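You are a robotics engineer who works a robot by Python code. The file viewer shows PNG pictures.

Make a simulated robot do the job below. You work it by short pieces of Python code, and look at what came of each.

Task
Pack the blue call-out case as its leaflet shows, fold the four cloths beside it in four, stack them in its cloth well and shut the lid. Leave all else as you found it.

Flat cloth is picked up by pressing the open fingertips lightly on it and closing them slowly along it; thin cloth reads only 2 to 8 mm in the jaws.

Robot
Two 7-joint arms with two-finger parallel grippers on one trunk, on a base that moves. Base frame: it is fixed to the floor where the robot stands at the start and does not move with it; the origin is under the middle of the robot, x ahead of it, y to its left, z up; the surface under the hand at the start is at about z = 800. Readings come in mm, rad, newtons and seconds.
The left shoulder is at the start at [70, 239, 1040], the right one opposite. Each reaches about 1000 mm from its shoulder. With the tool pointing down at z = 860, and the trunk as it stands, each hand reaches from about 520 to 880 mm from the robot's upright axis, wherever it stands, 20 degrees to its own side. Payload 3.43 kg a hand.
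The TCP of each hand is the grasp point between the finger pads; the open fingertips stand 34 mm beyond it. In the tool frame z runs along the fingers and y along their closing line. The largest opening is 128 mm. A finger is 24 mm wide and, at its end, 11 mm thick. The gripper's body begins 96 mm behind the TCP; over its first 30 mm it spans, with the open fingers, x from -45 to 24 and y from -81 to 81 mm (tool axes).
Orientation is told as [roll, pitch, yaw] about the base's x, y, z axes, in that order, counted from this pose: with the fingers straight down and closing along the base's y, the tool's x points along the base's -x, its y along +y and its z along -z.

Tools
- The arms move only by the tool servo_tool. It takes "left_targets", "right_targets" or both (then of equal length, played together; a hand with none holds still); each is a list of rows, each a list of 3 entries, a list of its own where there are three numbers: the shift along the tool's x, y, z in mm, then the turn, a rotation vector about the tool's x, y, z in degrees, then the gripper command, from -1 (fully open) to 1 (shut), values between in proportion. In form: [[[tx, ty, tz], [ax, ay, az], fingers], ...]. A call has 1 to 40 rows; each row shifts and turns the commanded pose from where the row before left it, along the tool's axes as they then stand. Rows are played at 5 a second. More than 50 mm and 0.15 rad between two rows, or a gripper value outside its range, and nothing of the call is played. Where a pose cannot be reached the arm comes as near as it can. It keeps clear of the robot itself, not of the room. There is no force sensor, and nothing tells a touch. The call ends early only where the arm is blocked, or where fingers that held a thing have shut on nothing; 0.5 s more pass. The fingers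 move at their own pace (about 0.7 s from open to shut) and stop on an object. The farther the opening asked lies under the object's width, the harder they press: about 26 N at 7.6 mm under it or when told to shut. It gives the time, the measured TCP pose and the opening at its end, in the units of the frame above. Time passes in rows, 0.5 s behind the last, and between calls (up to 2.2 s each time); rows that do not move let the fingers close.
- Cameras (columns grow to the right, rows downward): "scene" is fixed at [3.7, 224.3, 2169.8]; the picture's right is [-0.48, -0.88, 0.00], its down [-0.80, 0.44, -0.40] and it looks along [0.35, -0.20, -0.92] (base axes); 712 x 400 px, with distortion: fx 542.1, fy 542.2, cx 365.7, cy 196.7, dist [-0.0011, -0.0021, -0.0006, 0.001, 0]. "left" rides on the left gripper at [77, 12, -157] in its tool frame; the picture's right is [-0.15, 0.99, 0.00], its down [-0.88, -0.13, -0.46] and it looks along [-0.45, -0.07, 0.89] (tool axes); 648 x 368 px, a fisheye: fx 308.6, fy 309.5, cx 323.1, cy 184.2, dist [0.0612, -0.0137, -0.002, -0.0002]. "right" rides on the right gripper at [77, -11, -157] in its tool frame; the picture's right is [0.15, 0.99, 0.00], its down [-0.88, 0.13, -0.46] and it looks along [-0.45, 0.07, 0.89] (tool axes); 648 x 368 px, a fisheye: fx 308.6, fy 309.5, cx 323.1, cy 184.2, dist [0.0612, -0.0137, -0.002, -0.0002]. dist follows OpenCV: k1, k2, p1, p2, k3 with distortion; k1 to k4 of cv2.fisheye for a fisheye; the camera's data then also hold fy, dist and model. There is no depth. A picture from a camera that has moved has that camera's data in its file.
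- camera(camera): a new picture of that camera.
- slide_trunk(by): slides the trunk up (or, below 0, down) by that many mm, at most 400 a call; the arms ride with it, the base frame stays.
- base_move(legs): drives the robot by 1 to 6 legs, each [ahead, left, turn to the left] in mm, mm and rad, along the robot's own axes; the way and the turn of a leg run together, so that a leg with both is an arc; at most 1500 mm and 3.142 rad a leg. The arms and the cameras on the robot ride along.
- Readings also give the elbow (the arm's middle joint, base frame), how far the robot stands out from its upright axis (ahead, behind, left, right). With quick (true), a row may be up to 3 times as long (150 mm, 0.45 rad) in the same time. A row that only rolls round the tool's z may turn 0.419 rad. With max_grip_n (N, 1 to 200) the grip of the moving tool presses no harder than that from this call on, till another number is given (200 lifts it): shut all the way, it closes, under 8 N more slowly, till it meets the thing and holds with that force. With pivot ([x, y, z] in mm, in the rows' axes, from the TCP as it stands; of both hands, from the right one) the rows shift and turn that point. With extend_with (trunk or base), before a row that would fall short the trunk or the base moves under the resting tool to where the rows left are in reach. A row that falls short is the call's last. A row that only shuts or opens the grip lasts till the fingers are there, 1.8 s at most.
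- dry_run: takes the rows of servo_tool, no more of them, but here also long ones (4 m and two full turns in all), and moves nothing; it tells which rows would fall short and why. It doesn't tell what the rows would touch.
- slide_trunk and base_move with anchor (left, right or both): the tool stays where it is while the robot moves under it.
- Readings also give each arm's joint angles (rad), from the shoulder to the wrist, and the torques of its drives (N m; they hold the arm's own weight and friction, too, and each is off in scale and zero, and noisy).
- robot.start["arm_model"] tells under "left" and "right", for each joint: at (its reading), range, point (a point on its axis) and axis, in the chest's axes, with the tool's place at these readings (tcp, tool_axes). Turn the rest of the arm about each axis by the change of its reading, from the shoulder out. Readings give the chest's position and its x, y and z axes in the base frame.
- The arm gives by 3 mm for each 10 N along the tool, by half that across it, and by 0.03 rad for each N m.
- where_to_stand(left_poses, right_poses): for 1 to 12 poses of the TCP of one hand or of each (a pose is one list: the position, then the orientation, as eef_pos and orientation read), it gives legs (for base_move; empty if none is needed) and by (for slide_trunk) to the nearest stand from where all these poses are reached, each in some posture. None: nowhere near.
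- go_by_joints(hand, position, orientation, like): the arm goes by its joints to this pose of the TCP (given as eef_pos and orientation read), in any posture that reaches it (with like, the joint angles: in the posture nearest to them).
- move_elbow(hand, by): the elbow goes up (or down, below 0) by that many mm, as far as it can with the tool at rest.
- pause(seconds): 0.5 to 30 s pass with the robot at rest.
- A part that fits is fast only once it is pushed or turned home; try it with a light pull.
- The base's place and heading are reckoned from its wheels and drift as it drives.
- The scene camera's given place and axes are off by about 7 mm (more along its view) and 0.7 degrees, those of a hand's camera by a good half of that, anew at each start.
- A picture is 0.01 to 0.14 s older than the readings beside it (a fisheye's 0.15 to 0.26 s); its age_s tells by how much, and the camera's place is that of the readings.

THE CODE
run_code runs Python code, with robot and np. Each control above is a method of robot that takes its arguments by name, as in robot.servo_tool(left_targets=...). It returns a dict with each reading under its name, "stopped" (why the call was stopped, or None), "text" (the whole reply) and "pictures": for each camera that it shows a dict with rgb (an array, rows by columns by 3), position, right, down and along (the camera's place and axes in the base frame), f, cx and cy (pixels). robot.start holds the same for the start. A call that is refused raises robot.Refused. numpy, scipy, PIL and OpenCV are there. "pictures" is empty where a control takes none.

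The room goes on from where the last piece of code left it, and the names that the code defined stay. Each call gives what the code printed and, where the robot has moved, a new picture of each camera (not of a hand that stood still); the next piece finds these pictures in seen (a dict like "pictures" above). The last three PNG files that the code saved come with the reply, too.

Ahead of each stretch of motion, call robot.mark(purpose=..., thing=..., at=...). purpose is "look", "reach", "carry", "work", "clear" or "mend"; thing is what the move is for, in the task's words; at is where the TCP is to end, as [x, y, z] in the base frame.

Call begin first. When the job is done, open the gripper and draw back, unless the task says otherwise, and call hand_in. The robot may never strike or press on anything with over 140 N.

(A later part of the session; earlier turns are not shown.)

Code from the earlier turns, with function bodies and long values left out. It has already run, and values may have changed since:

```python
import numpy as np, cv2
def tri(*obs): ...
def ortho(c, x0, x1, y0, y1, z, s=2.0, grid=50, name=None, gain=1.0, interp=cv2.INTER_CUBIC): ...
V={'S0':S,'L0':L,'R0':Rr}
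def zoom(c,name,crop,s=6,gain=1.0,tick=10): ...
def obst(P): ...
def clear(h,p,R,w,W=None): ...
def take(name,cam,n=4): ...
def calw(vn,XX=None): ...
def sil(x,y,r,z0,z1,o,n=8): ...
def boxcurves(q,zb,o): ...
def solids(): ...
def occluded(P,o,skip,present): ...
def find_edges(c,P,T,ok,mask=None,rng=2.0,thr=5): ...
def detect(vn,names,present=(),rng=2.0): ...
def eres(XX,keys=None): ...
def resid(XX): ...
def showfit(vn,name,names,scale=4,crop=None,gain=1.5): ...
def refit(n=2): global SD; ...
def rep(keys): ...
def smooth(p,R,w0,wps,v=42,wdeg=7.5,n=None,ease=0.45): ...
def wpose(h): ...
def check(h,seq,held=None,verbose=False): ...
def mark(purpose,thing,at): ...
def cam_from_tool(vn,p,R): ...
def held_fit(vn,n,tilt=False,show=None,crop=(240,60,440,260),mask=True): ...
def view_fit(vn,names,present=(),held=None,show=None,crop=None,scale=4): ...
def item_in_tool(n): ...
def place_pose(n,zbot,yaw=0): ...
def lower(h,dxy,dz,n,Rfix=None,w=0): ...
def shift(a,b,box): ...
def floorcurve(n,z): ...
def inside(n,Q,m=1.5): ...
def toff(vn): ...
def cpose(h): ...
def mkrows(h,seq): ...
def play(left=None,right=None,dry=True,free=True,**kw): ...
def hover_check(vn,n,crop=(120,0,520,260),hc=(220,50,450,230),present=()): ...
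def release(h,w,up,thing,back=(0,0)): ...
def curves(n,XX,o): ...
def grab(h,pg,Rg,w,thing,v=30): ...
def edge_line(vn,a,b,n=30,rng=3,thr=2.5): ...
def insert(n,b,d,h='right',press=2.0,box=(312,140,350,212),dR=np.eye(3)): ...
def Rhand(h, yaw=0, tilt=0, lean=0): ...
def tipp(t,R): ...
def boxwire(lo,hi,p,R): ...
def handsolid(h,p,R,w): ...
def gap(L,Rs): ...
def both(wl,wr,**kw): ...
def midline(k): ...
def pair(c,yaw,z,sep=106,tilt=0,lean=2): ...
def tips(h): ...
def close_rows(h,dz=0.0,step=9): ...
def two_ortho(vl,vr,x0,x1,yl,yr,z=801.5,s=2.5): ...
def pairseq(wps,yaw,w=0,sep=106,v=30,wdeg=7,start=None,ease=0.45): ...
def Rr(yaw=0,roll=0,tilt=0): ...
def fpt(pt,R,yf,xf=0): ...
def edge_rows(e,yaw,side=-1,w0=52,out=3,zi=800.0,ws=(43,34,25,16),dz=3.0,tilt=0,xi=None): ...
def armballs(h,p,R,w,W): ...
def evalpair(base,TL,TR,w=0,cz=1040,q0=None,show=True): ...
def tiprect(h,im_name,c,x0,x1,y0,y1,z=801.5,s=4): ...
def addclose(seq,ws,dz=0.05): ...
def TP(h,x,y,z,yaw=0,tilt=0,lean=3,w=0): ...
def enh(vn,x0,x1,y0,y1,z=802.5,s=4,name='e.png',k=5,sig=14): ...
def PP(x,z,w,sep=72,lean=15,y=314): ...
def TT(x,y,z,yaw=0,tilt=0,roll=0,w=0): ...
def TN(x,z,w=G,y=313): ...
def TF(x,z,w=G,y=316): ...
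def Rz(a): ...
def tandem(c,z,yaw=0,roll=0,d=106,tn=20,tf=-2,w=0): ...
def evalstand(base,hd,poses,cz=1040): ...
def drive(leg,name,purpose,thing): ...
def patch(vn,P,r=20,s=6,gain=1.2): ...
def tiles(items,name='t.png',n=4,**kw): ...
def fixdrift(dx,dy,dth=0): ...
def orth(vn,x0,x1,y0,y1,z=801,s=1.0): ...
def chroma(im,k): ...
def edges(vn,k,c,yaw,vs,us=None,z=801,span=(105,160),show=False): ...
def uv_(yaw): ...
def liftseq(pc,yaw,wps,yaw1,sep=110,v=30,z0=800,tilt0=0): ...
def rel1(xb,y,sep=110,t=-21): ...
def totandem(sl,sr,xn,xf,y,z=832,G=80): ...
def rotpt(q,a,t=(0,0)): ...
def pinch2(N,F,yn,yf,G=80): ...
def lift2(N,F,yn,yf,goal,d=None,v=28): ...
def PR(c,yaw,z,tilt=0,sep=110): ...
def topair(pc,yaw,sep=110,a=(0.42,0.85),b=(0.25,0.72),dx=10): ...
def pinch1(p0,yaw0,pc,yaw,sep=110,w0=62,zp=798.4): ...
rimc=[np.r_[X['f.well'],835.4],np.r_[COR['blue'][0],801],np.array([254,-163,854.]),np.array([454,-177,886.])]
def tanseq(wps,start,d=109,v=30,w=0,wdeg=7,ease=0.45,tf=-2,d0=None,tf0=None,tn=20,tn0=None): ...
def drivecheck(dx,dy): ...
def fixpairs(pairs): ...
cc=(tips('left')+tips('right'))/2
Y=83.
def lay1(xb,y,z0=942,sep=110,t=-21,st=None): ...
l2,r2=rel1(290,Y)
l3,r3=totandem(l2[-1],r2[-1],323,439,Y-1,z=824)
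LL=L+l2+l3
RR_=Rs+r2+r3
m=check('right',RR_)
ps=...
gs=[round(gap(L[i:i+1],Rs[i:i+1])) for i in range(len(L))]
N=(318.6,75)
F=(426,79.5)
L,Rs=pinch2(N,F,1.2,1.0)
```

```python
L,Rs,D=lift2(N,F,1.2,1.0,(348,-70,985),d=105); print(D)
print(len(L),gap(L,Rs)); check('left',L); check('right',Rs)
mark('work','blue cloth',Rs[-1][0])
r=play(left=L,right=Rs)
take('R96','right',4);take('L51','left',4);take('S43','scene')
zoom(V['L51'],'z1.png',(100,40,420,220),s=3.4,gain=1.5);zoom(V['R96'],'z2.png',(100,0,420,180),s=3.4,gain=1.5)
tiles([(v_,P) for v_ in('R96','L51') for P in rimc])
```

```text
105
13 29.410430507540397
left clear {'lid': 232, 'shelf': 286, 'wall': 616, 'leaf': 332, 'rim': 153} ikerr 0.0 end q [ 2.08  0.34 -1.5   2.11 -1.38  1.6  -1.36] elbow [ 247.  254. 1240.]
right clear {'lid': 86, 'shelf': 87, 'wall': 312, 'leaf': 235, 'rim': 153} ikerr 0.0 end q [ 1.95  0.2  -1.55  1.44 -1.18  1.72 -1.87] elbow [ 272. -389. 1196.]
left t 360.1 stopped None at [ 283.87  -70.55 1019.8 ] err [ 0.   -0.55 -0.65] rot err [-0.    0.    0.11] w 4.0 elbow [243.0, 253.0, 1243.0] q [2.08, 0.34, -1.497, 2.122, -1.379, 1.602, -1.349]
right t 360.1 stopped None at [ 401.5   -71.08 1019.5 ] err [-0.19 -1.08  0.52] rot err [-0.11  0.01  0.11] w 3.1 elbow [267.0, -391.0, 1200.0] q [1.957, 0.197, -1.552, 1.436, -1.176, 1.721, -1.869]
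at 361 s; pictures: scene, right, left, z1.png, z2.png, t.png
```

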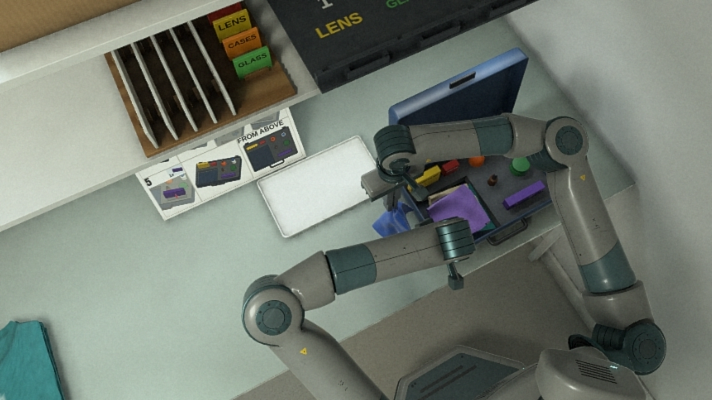

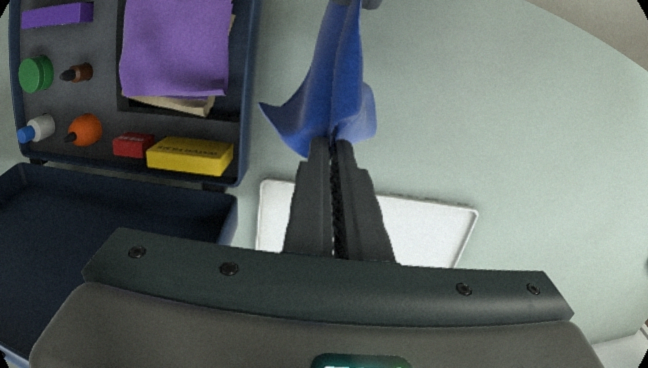

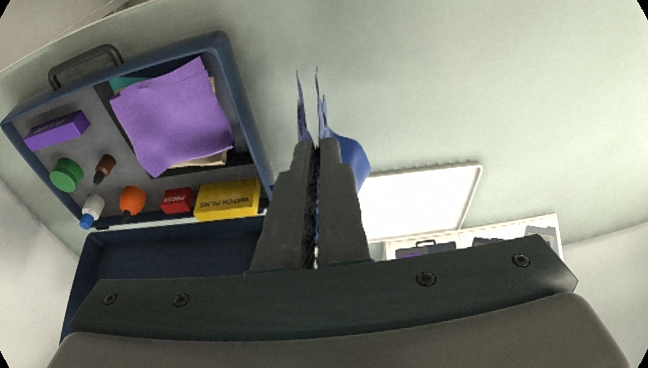

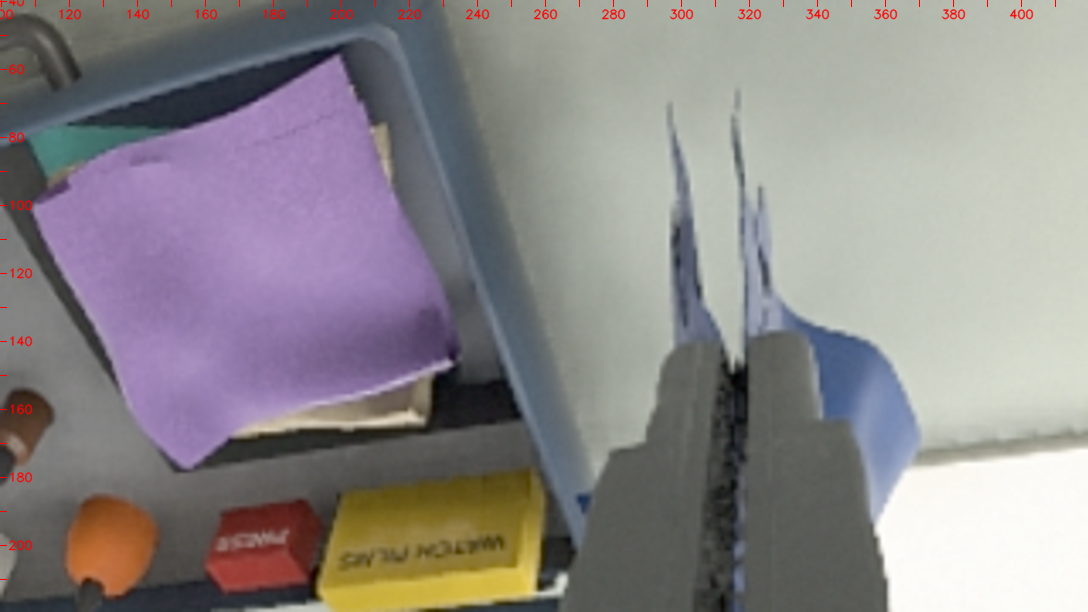

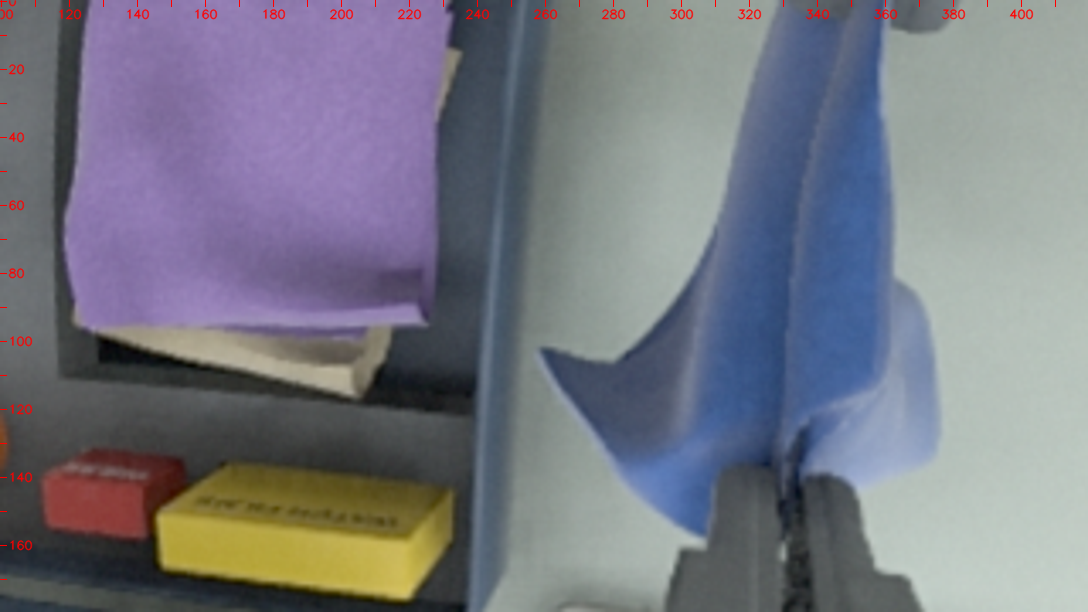

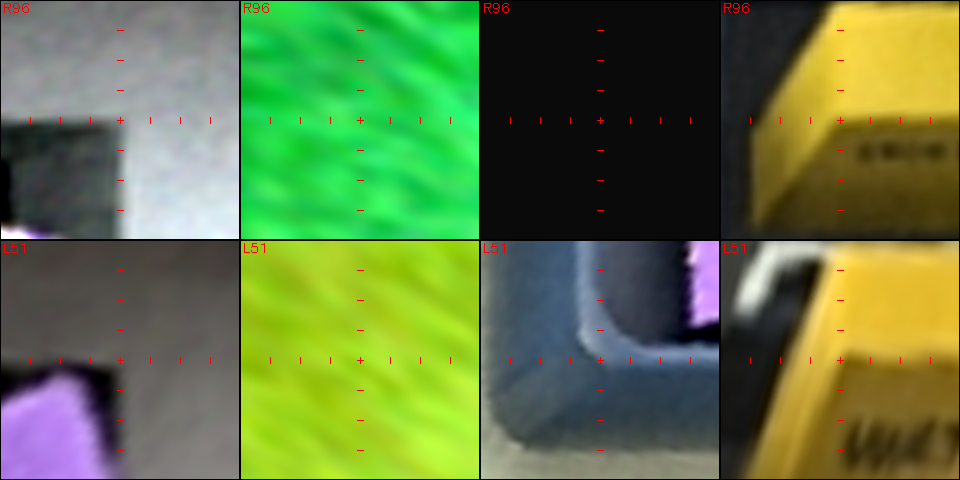

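```python
cR_,cL_,cS_=calw('R96'),calw('L51'),calw('S43')
print('C',tri((cR_,(126,96)),(cL_,(155,177))));print('far left',tri((cR_,(225,94)),(cL_,(234,145))));print('flare',tri((cR_,(259,102)),(cL_,(270,186))))
L,Rs=tanseq([(347,-76,955,0),(347,-82,925,1)],(348,-70,985,0),d=100,d0=105,tf=0,tf0=-2,v=24)
print(len(L),gap(L,Rs)); check('left',L); check('right',Rs)
assert gap(L,Rs)>15
mark('carry','blue cloth',Rs[-1][0])
r=play(left=L,right=Rs)
take('R97','right',4);take('L52','left',4);take('S44','scene')
zoom(V['R97'],'z2.png',(200,0,440,190),s=4,gain=1.6)
zoom(V['L52'],'z1.png',(200,40,440,230),s=4,gain=1.6)
```

```text
C (array([ 400.8 , -302.74,  861.05]), [0.320606374574603, 0.3206063745745163])
far left (array([ 396.77, -190.23,  827.79]), [0.29355639825501123, 0.29355639825502067])
flare (array([ 383.35, -131.31,  923.28]), [0.279307917031639, 0.2793079170316757])
4 18.68532776724694
left clear {'lid': 222, 'shelf': 271, 'wall': 600, 'leaf': 419, 'rim': 98} ikerr 0.0 end q [ 2.    0.29 -1.57  2.17 -1.49  1.56 -1.27] elbow [ 268.  233. 1211.]
right clear {'lid': 87, 'shelf': 104, 'wall': 284, 'leaf': 330, 'rim': 98} ikerr 0.0 end q [ 1.89  0.26 -1.59  1.59 -1.26  1.61 -1.81] elbow [ 278. -418. 1167.]
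left t 362.4 stopped None at [285.67 -83.12 959.6 ] err [ 0.3  -0.5  -0.84] rot err [0.13 0.29 0.12] w 4.0 elbow [263.0, 232.0, 1216.0] q [2.007, 0.291, -1.581, 2.166, -1.487, 1.555, -1.274]
right t 362.4 stopped None at [397.1  -83.95 958.9 ] err [ 0.1  -1.36 -0.09] rot err [0.2  0.   0.11] w 3.1 elbow [272.0, -420.0, 1173.0] q [1.895, 0.265, -1.604, 1.595, -1.255, 1.595, -1.812]
at 363 s; pictures: scene, right, left, z2.png, z1.png
```

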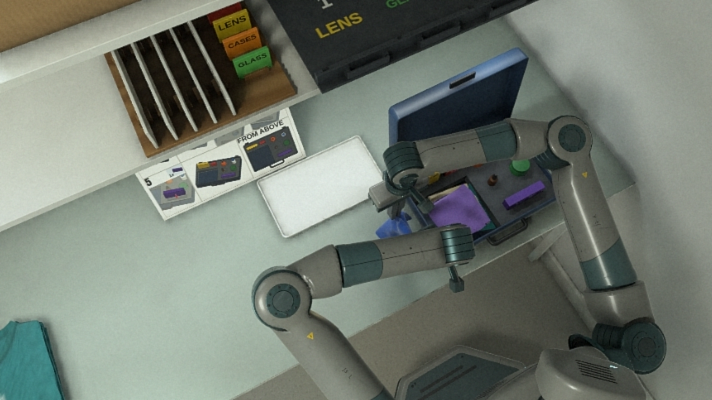

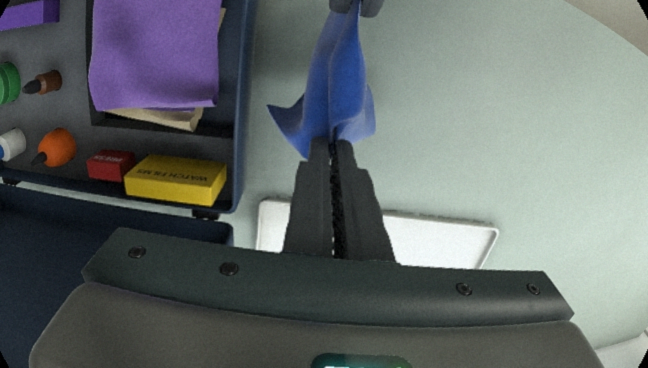

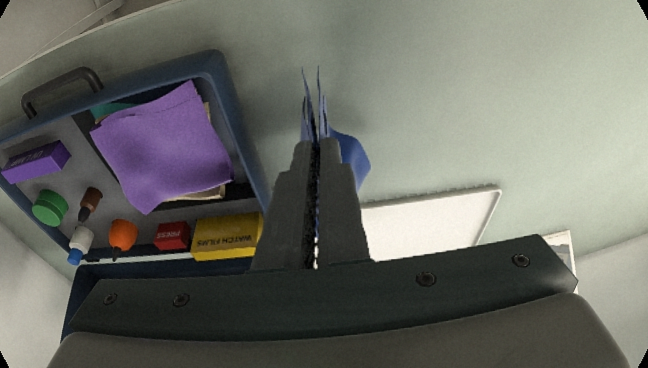

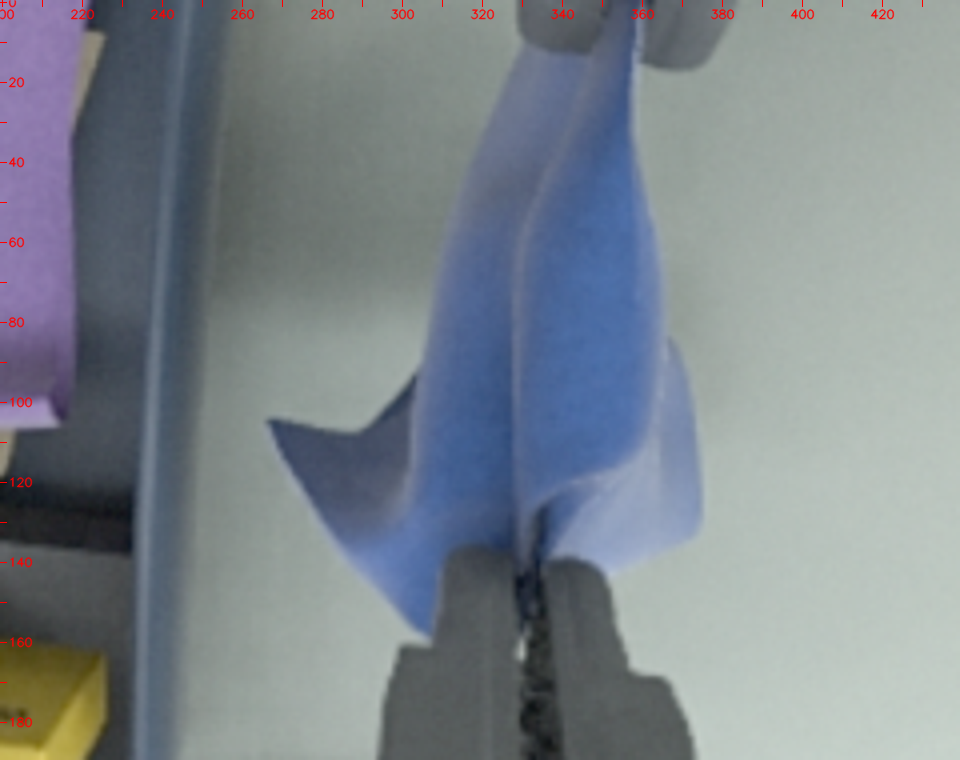

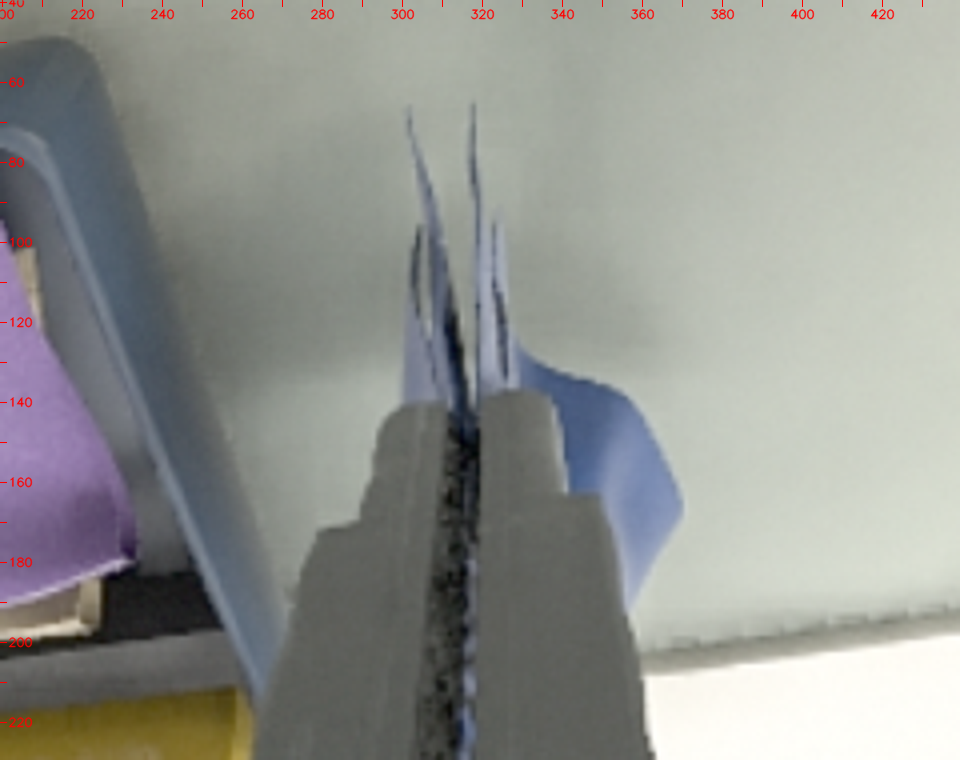

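```python
L,Rs=tanseq([(347,-112,962,0,0,0),(347,-200,980,0,0,-2),(347,-300,974,0,0,-10),(347,-336,950,-3,0,-16)],(347,-82,925,1),d=102,d0=100,tf=-1,tf0=0,v=34)
l2,r2=tanseq([(347,-334,941,-5,0,-16),(347,-310,920,-10,0,-13),(347,-270,885,-17,0,-7),(347,-238,861,-21,0,-2),(347,-220,847,-22,0,0)],(347,-336,950,-3,0,-16),d=102,tf=-1,v=22)
print(len(L),gap(L+l2,Rs+r2)); a=check('left',L+l2); b=check('right',Rs+r2)
assert gap(L+l2,Rs+r2)>15 and b['wall']>40 and b['lid']>30
mark('carry','blue cloth',r2[-1][0])
r=play(left=L,right=Rs)
take('R98','right',4);take('L53','left',4)
zoom(V['R98'],'z2.png',(200,0,460,200),s=4,gain=1.6)
zoom(V['L53'],'z1.png',(200,30,460,230),s=4,gain=1.6)
```

```text
10 20.50525572429415
left clear {'lid': 207, 'shelf': 228, 'wall': 374, 'leaf': 417, 'rim': 18} ikerr 0.0 end q [ 1.77  0.18 -1.61  2.17 -1.91  1.28 -1.  ] elbow [ 305.  185. 1118.]
right clear {'lid': 65, 'shelf': 105, 'wall': 92, 'leaf': 317, 'rim': 32} ikerr 0.0 end q [ 1.84  0.33 -1.78  1.69 -1.41  1.79 -1.82] elbow [ 279. -446. 1141.]
left t 366.4 stopped None at [ 287.39 -317.02  984.5 ] err [ 0.08 -0.07 -0.9 ] rot err [ 0.14  0.17 -0.13] w 4.0 elbow [260.0, 40.0, 1212.0] q [1.993, -0.159, -1.515, 1.66, -1.508, 1.464, -1.569]
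right t 366.4 stopped None at [ 397.49 -347.58  984.7 ] err [0.4  0.93 0.75] rot err [ 0.27  0.25 -0.06] w 3.1 elbow [180.0, -607.0, 1165.0] q [1.963, 0.752, -1.648, 1.73, -1.253, 1.766, -1.871]
at 366 s; pictures: scene, right, left, z2.png, z1.png
```

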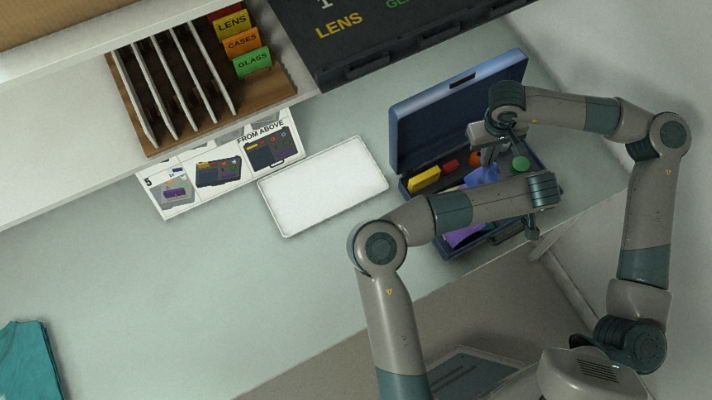

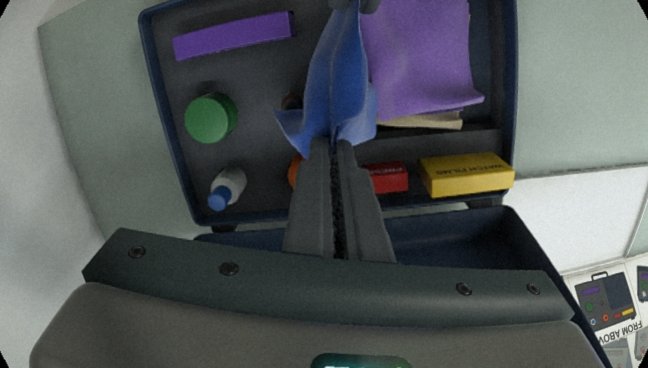

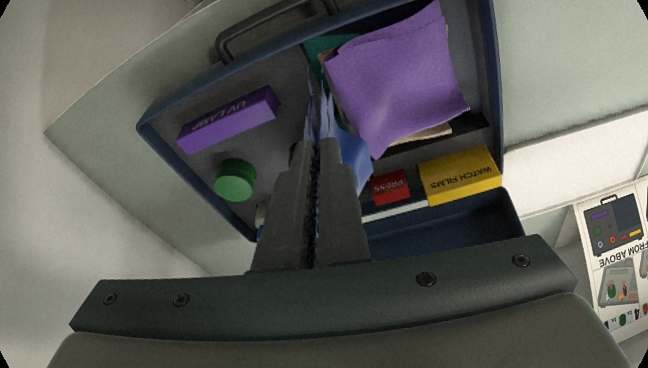

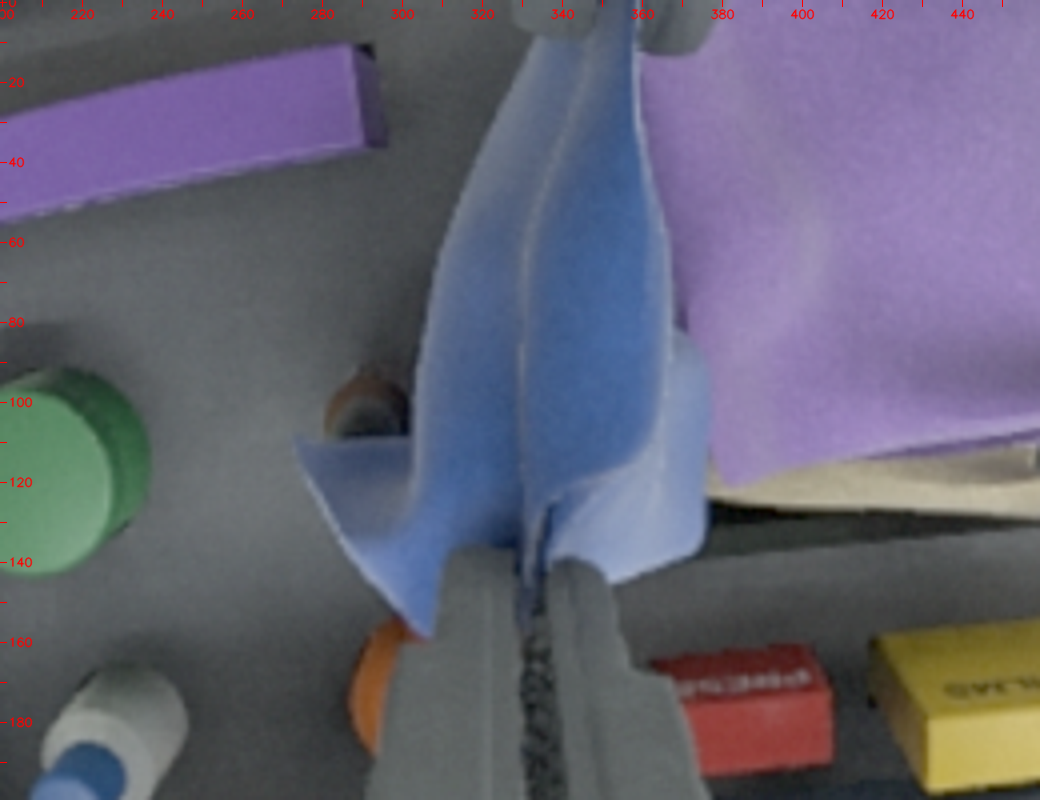

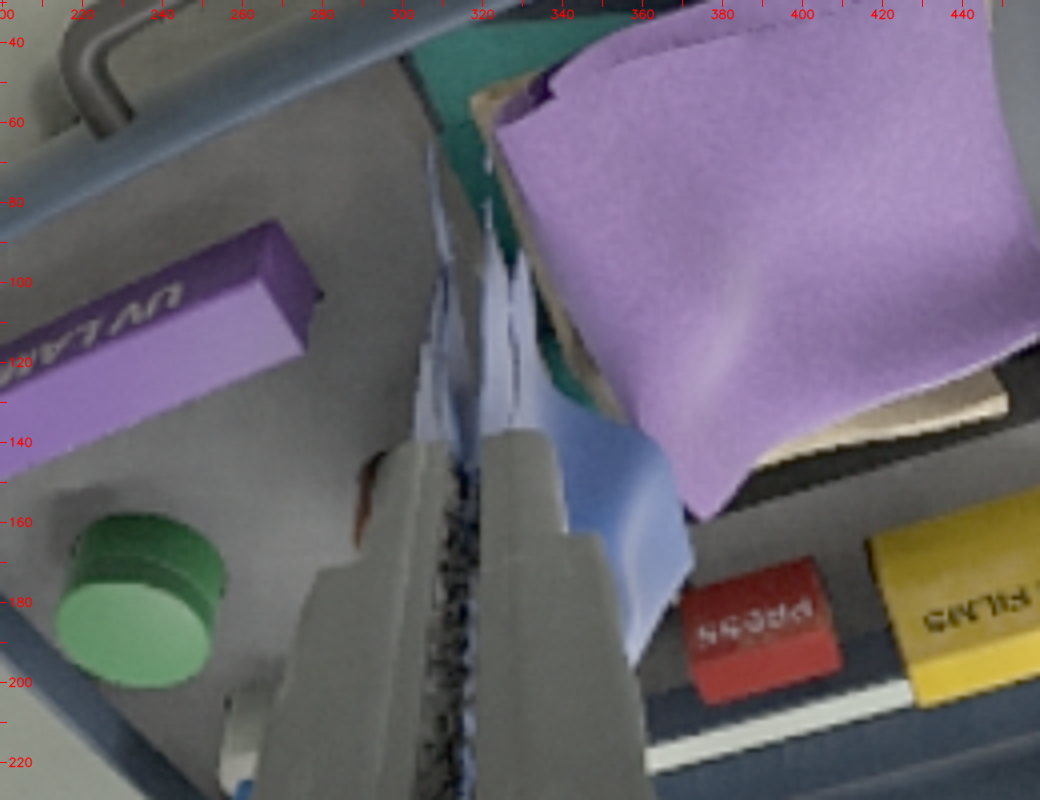

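```python
import inspect
print(wpose('left')[0], wpose('right')[0])
print(len(l2),len(r2))
print(tips('left'),tips('right'))
```

```text
[ 287.39 -317.02  984.5 ] [ 397.49 -347.58  984.7 ]
9 9
[ 298.   -321.78  952.55] [ 396.27 -348.96  950.75]
at 366 s; pictures: none, as the robot has not moved
```

```python
mark('carry','blue cloth',r2[-1][0])
r=play(left=l2,right=r2)
take('R99','right',3); take('L54','left',3); take('S45','scene',3)
ortho(V['R99'],240,460,-370,-140,840,s=3,name='o1.png',gain=1.2)
ortho(V['L54'],240,460,-370,-140,840,s=3,name='o2.png',gain=1.2)
print(tips('left'),tips('right'))
```

```text
left t 369.2 stopped None at [ 284.63 -206.05  879.7 ] err [ 0.25  0.67 -0.17] rot err [0.17 0.   0.02] w 4.0 elbow [300.0, 185.0, 1123.0] q [1.772, 0.183, -1.62, 2.171, -1.909, 1.276, -0.995]
right t 369.2 stopped None at [ 398.55 -206.44  879.1 ] err [-0.05  0.82  0.58] rot err [ 0.11 -0.24 -0.09] w 3.1 elbow [272.0, -443.0, 1157.0] q [1.876, 0.318, -1.833, 1.696, -1.384, 1.751, -1.82]
[ 296.26 -217.93  850.04] [ 398.06 -219.12  847.55]
at 369 s; pictures: scene, right, left, o1.png, o2.png
```

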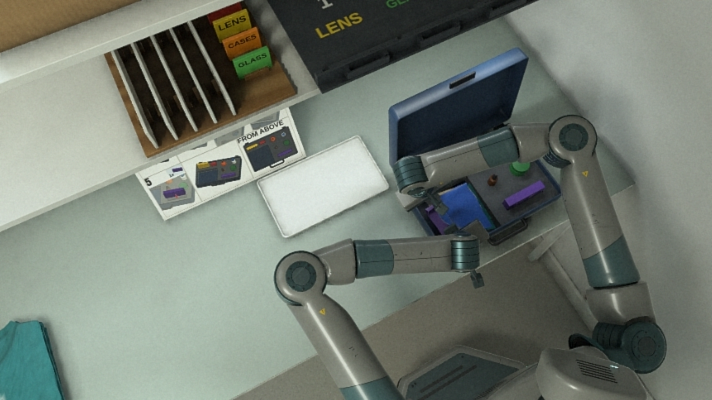

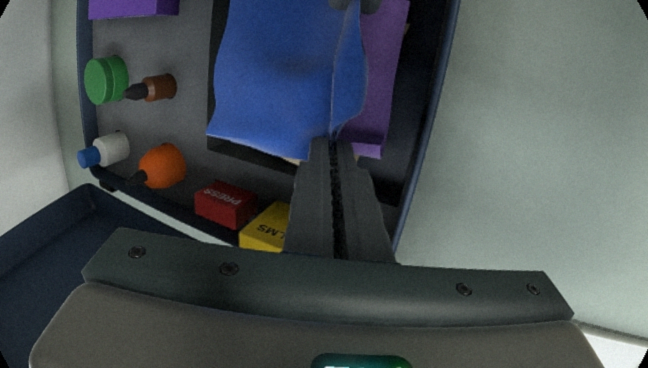

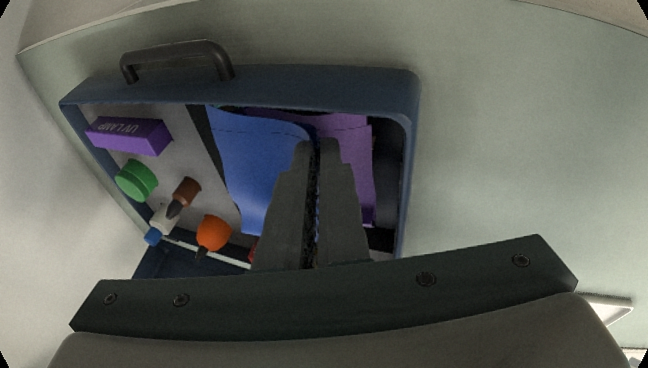

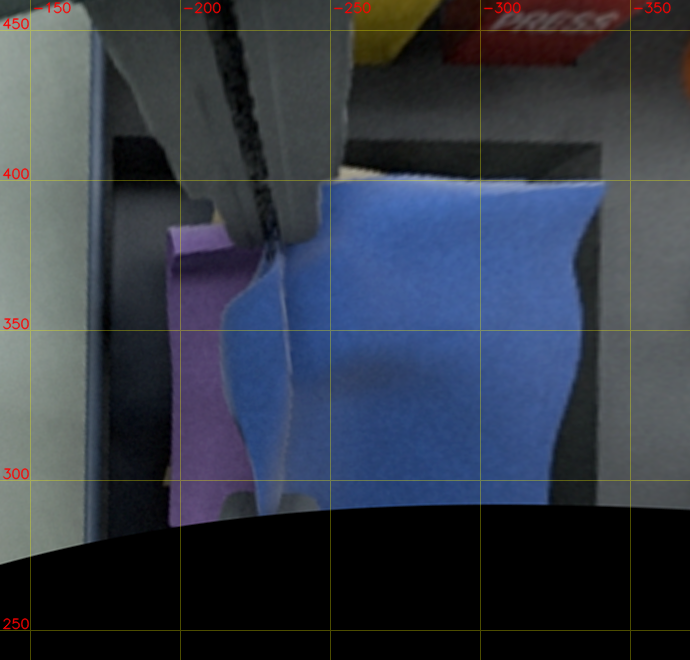

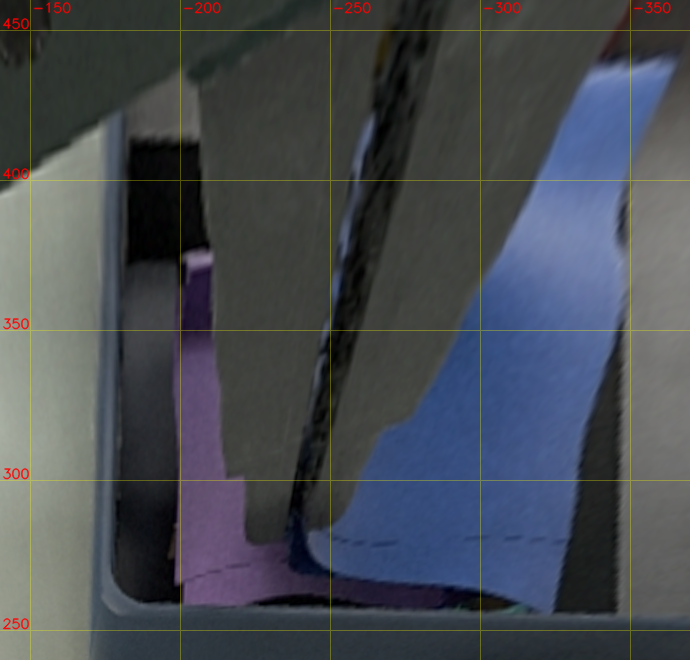

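```python
zoom(V['R99'],'z1.png',(180,0,440,200),4,1.3)
zoom(V['L54'],'z2.png',(170,80,430,280),4,1.3)
print(tri((V['R99'],(207,134)),(V['L54'],(242,233))))
```

```text
(array([ 388.3 , -322.59,  865.27]), [4.226966763198427, 4.226966763198553])
at 369 s; pictures: z1.png, z2.png
```

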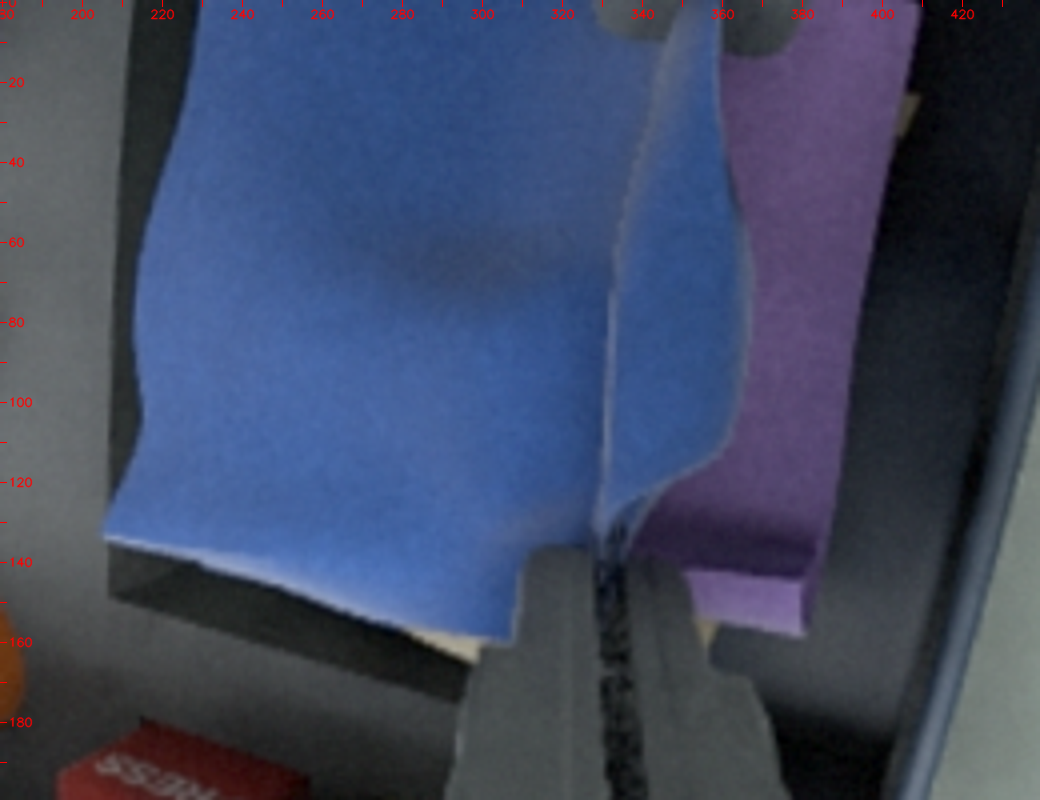

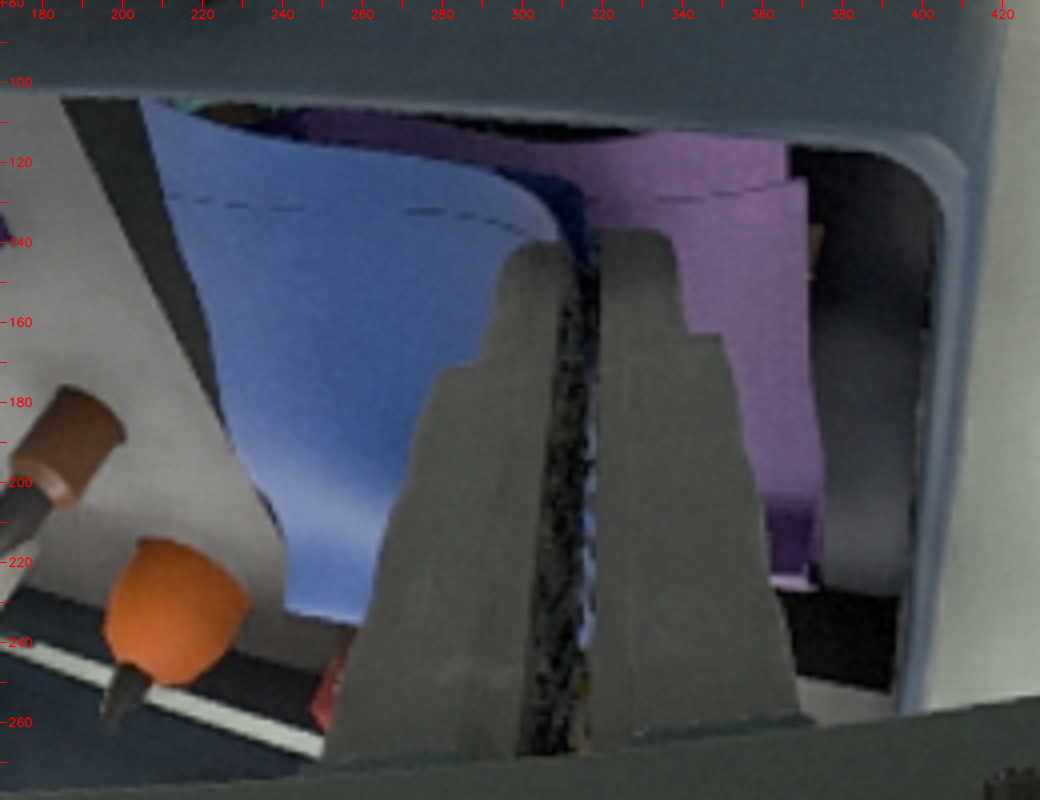

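```python
st=(347,-220,847,-22,0,0)
la,ra=tanseq([(347,-220,847,-22,19,0)],st,d=102,tf=-1,v=22)
print(len(la))
lb,rb=tanseq([(347,-214,853,-16,19,0),(347,-203,859,-8,19,0),(347,-200,869,-4,19,0),(347,-200,920,-2,19,0)],(347,-220,847,-22,19,0),d=109,tf=-2,d0=102,tf0=-1,v=16,w=19)
print(len(lb))
for s in lb: print(np.round(tipp(s[0],s[1]) if False else s[0],1), s[2], clear('left',s[0],s[1],s[2]))
for s in rb: print(np.round(s[0],1), s[2], clear('right',s[0],s[1],s[2]))
print(gap(lb,rb))
print([ (np.round(s[0],1),s[2]) for s in la])
```

```text
1
8
[ 283.2 -205.4  884.4] 19.0 {'lid': 208, 'shelf': 335, 'wall': 509, 'leaf': 414, 'rim': 18}
[ 282.  -201.2  890.2] 19.0 {'lid': 210, 'shelf': 332, 'wall': 503, 'leaf': 415, 'rim': 18}
[ 280.9 -197.6  897.8] 19.0 {'lid': 212, 'shelf': 329, 'wall': 497, 'leaf': 418, 'rim': 13}
[ 280.9 -197.9  912.1] 19.0 {'lid': 213, 'shelf': 325, 'wall': 493, 'leaf': 424, 'rim': 23}
[ 280.9 -198.4  926.5] 19.0 {'lid': 214, 'shelf': 321, 'wall': 491, 'leaf': 431, 'rim': 37}
[ 280.9 -198.7  940.7] 19.0 {'lid': 215, 'shelf': 318, 'wall': 490, 'leaf': 438, 'rim': 50}
[ 280.9 -198.8  950.9] 19.0 {'lid': 216, 'shelf': 315, 'wall': 490, 'leaf': 443, 'rim': 61}
[ 280.9 -198.8  955.4] 19.0 {'lid': 216, 'shelf': 314, 'wall': 490, 'leaf': 445, 'rim': 65}
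[ 400.  -205.9  883.1] 19.0 {'lid': 75, 'shelf': 153, 'wall': 513, 'leaf': 321, 'rim': 23}
[ 401.3 -201.5  888.7] 19.0 {'lid': 74, 'shelf': 143, 'wall': 506, 'leaf': 328, 'rim': 19}
[ 402.7 -197.8  896.4] 19.0 {'lid': 72, 'shelf': 134, 'wall': 498, 'leaf': 330, 'rim': 13}
[ 402.7 -198.   910.7] 19.0 {'lid': 73, 'shelf': 126, 'wall': 493, 'leaf': 336, 'rim': 23}
[ 402.7 -198.5  925. ] 19.0 {'lid': 74, 'shelf': 118, 'wall': 491, 'leaf': 342, 'rim': 37}
[ 402.7 -198.7  939.2] 19.0 {'lid': 75, 'shelf': 112, 'wall': 490, 'leaf': 349, 'rim': 51}
[ 402.7 -198.8  949.4] 19.0 {'lid': 76, 'shelf': 108, 'wall': 490, 'leaf': 353, 'rim': 61}
[ 402.7 -198.8  954. ] 19.0 {'lid': 76, 'shelf': 107, 'wall': 490, 'leaf': 355, 'rim': 65}
27.615710253015383
[(array([ 284.4, -206.7,  879.9]), 19.0)]
at 369 s; pictures: none, as the robot has not moved
```

```python
mark('clear','blue cloth',rb[-1][0])
r=play(left=la+lb,right=ra+rb)
take('R100','right',3); take('L55','left',3); take('S46','scene',3)
ortho(V['R100'],240,460,-370,-140,850,s=3,name='o1.png',gain=1.2)
ortho(V['L55'],240,460,-370,-140,850,s=3,name='o2.png',gain=1.2)
print(tips('left'),tips('right'))
```

```text
left t 371.4 stopped None at [ 280.51 -198.92  954.6 ] err [-0.36 -0.15 -0.83] rot err [ 0.12 -0.12 -0.18] w 19.1 elbow [272.0, 125.0, 1215.0] q [1.995, 0.04, -1.574, 1.969, -1.518, 1.513, -1.206]
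right t 371.4 stopped None at [ 402.83 -199.28  953.5 ] err [ 0.15 -0.46 -0.46] rot err [-0.29  0.18  0.19] w 19.1 elbow [246.0, -502.0, 1169.0] q [1.913, 0.466, -1.655, 1.677, -1.243, 1.662, -1.939]
[ 292.2  -200.    922.69] [ 401.54 -200.64  919.55]
at 371 s; pictures: scene, right, left, o1.png, o2.png
```

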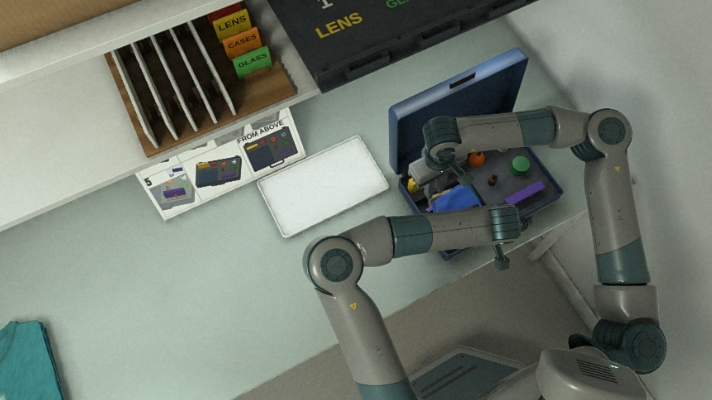

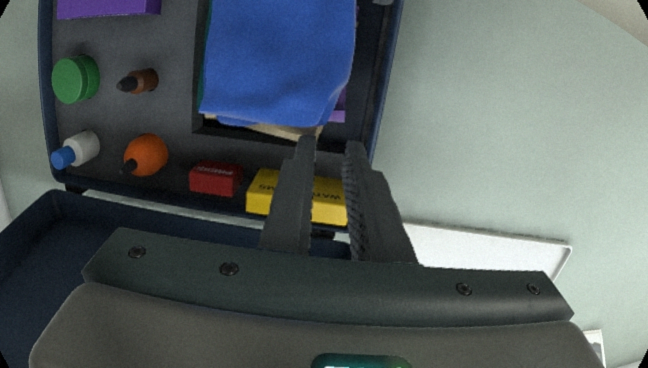

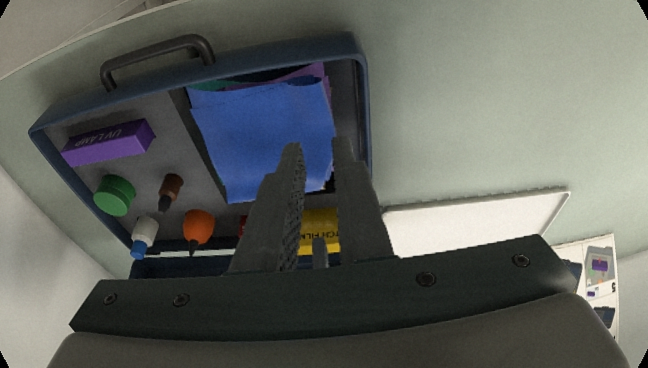

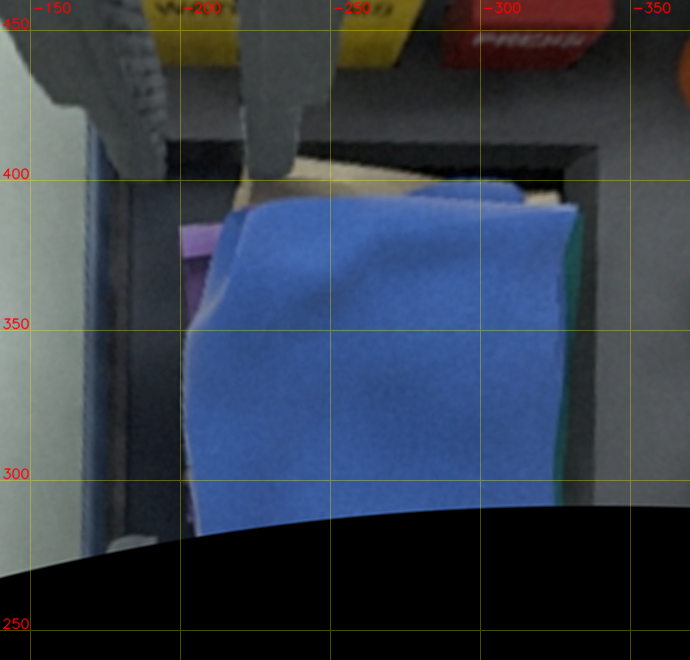

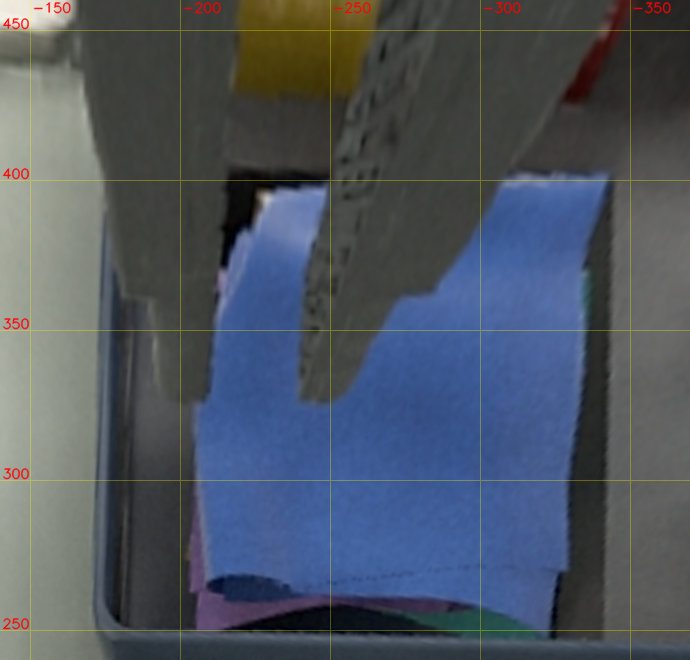

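```python
zoom(V['R100'],'z1.png',(170,0,410,170),4.5,1.5)
zoom(V['L55'],'z2.png',(160,40,400,230),4.5,1.5)
zoom(V['S46'],'z3.png',(370,30,610,270),4,1.3)
```

```text
at 371 s; pictures: z1.png, z2.png, z3.png
```

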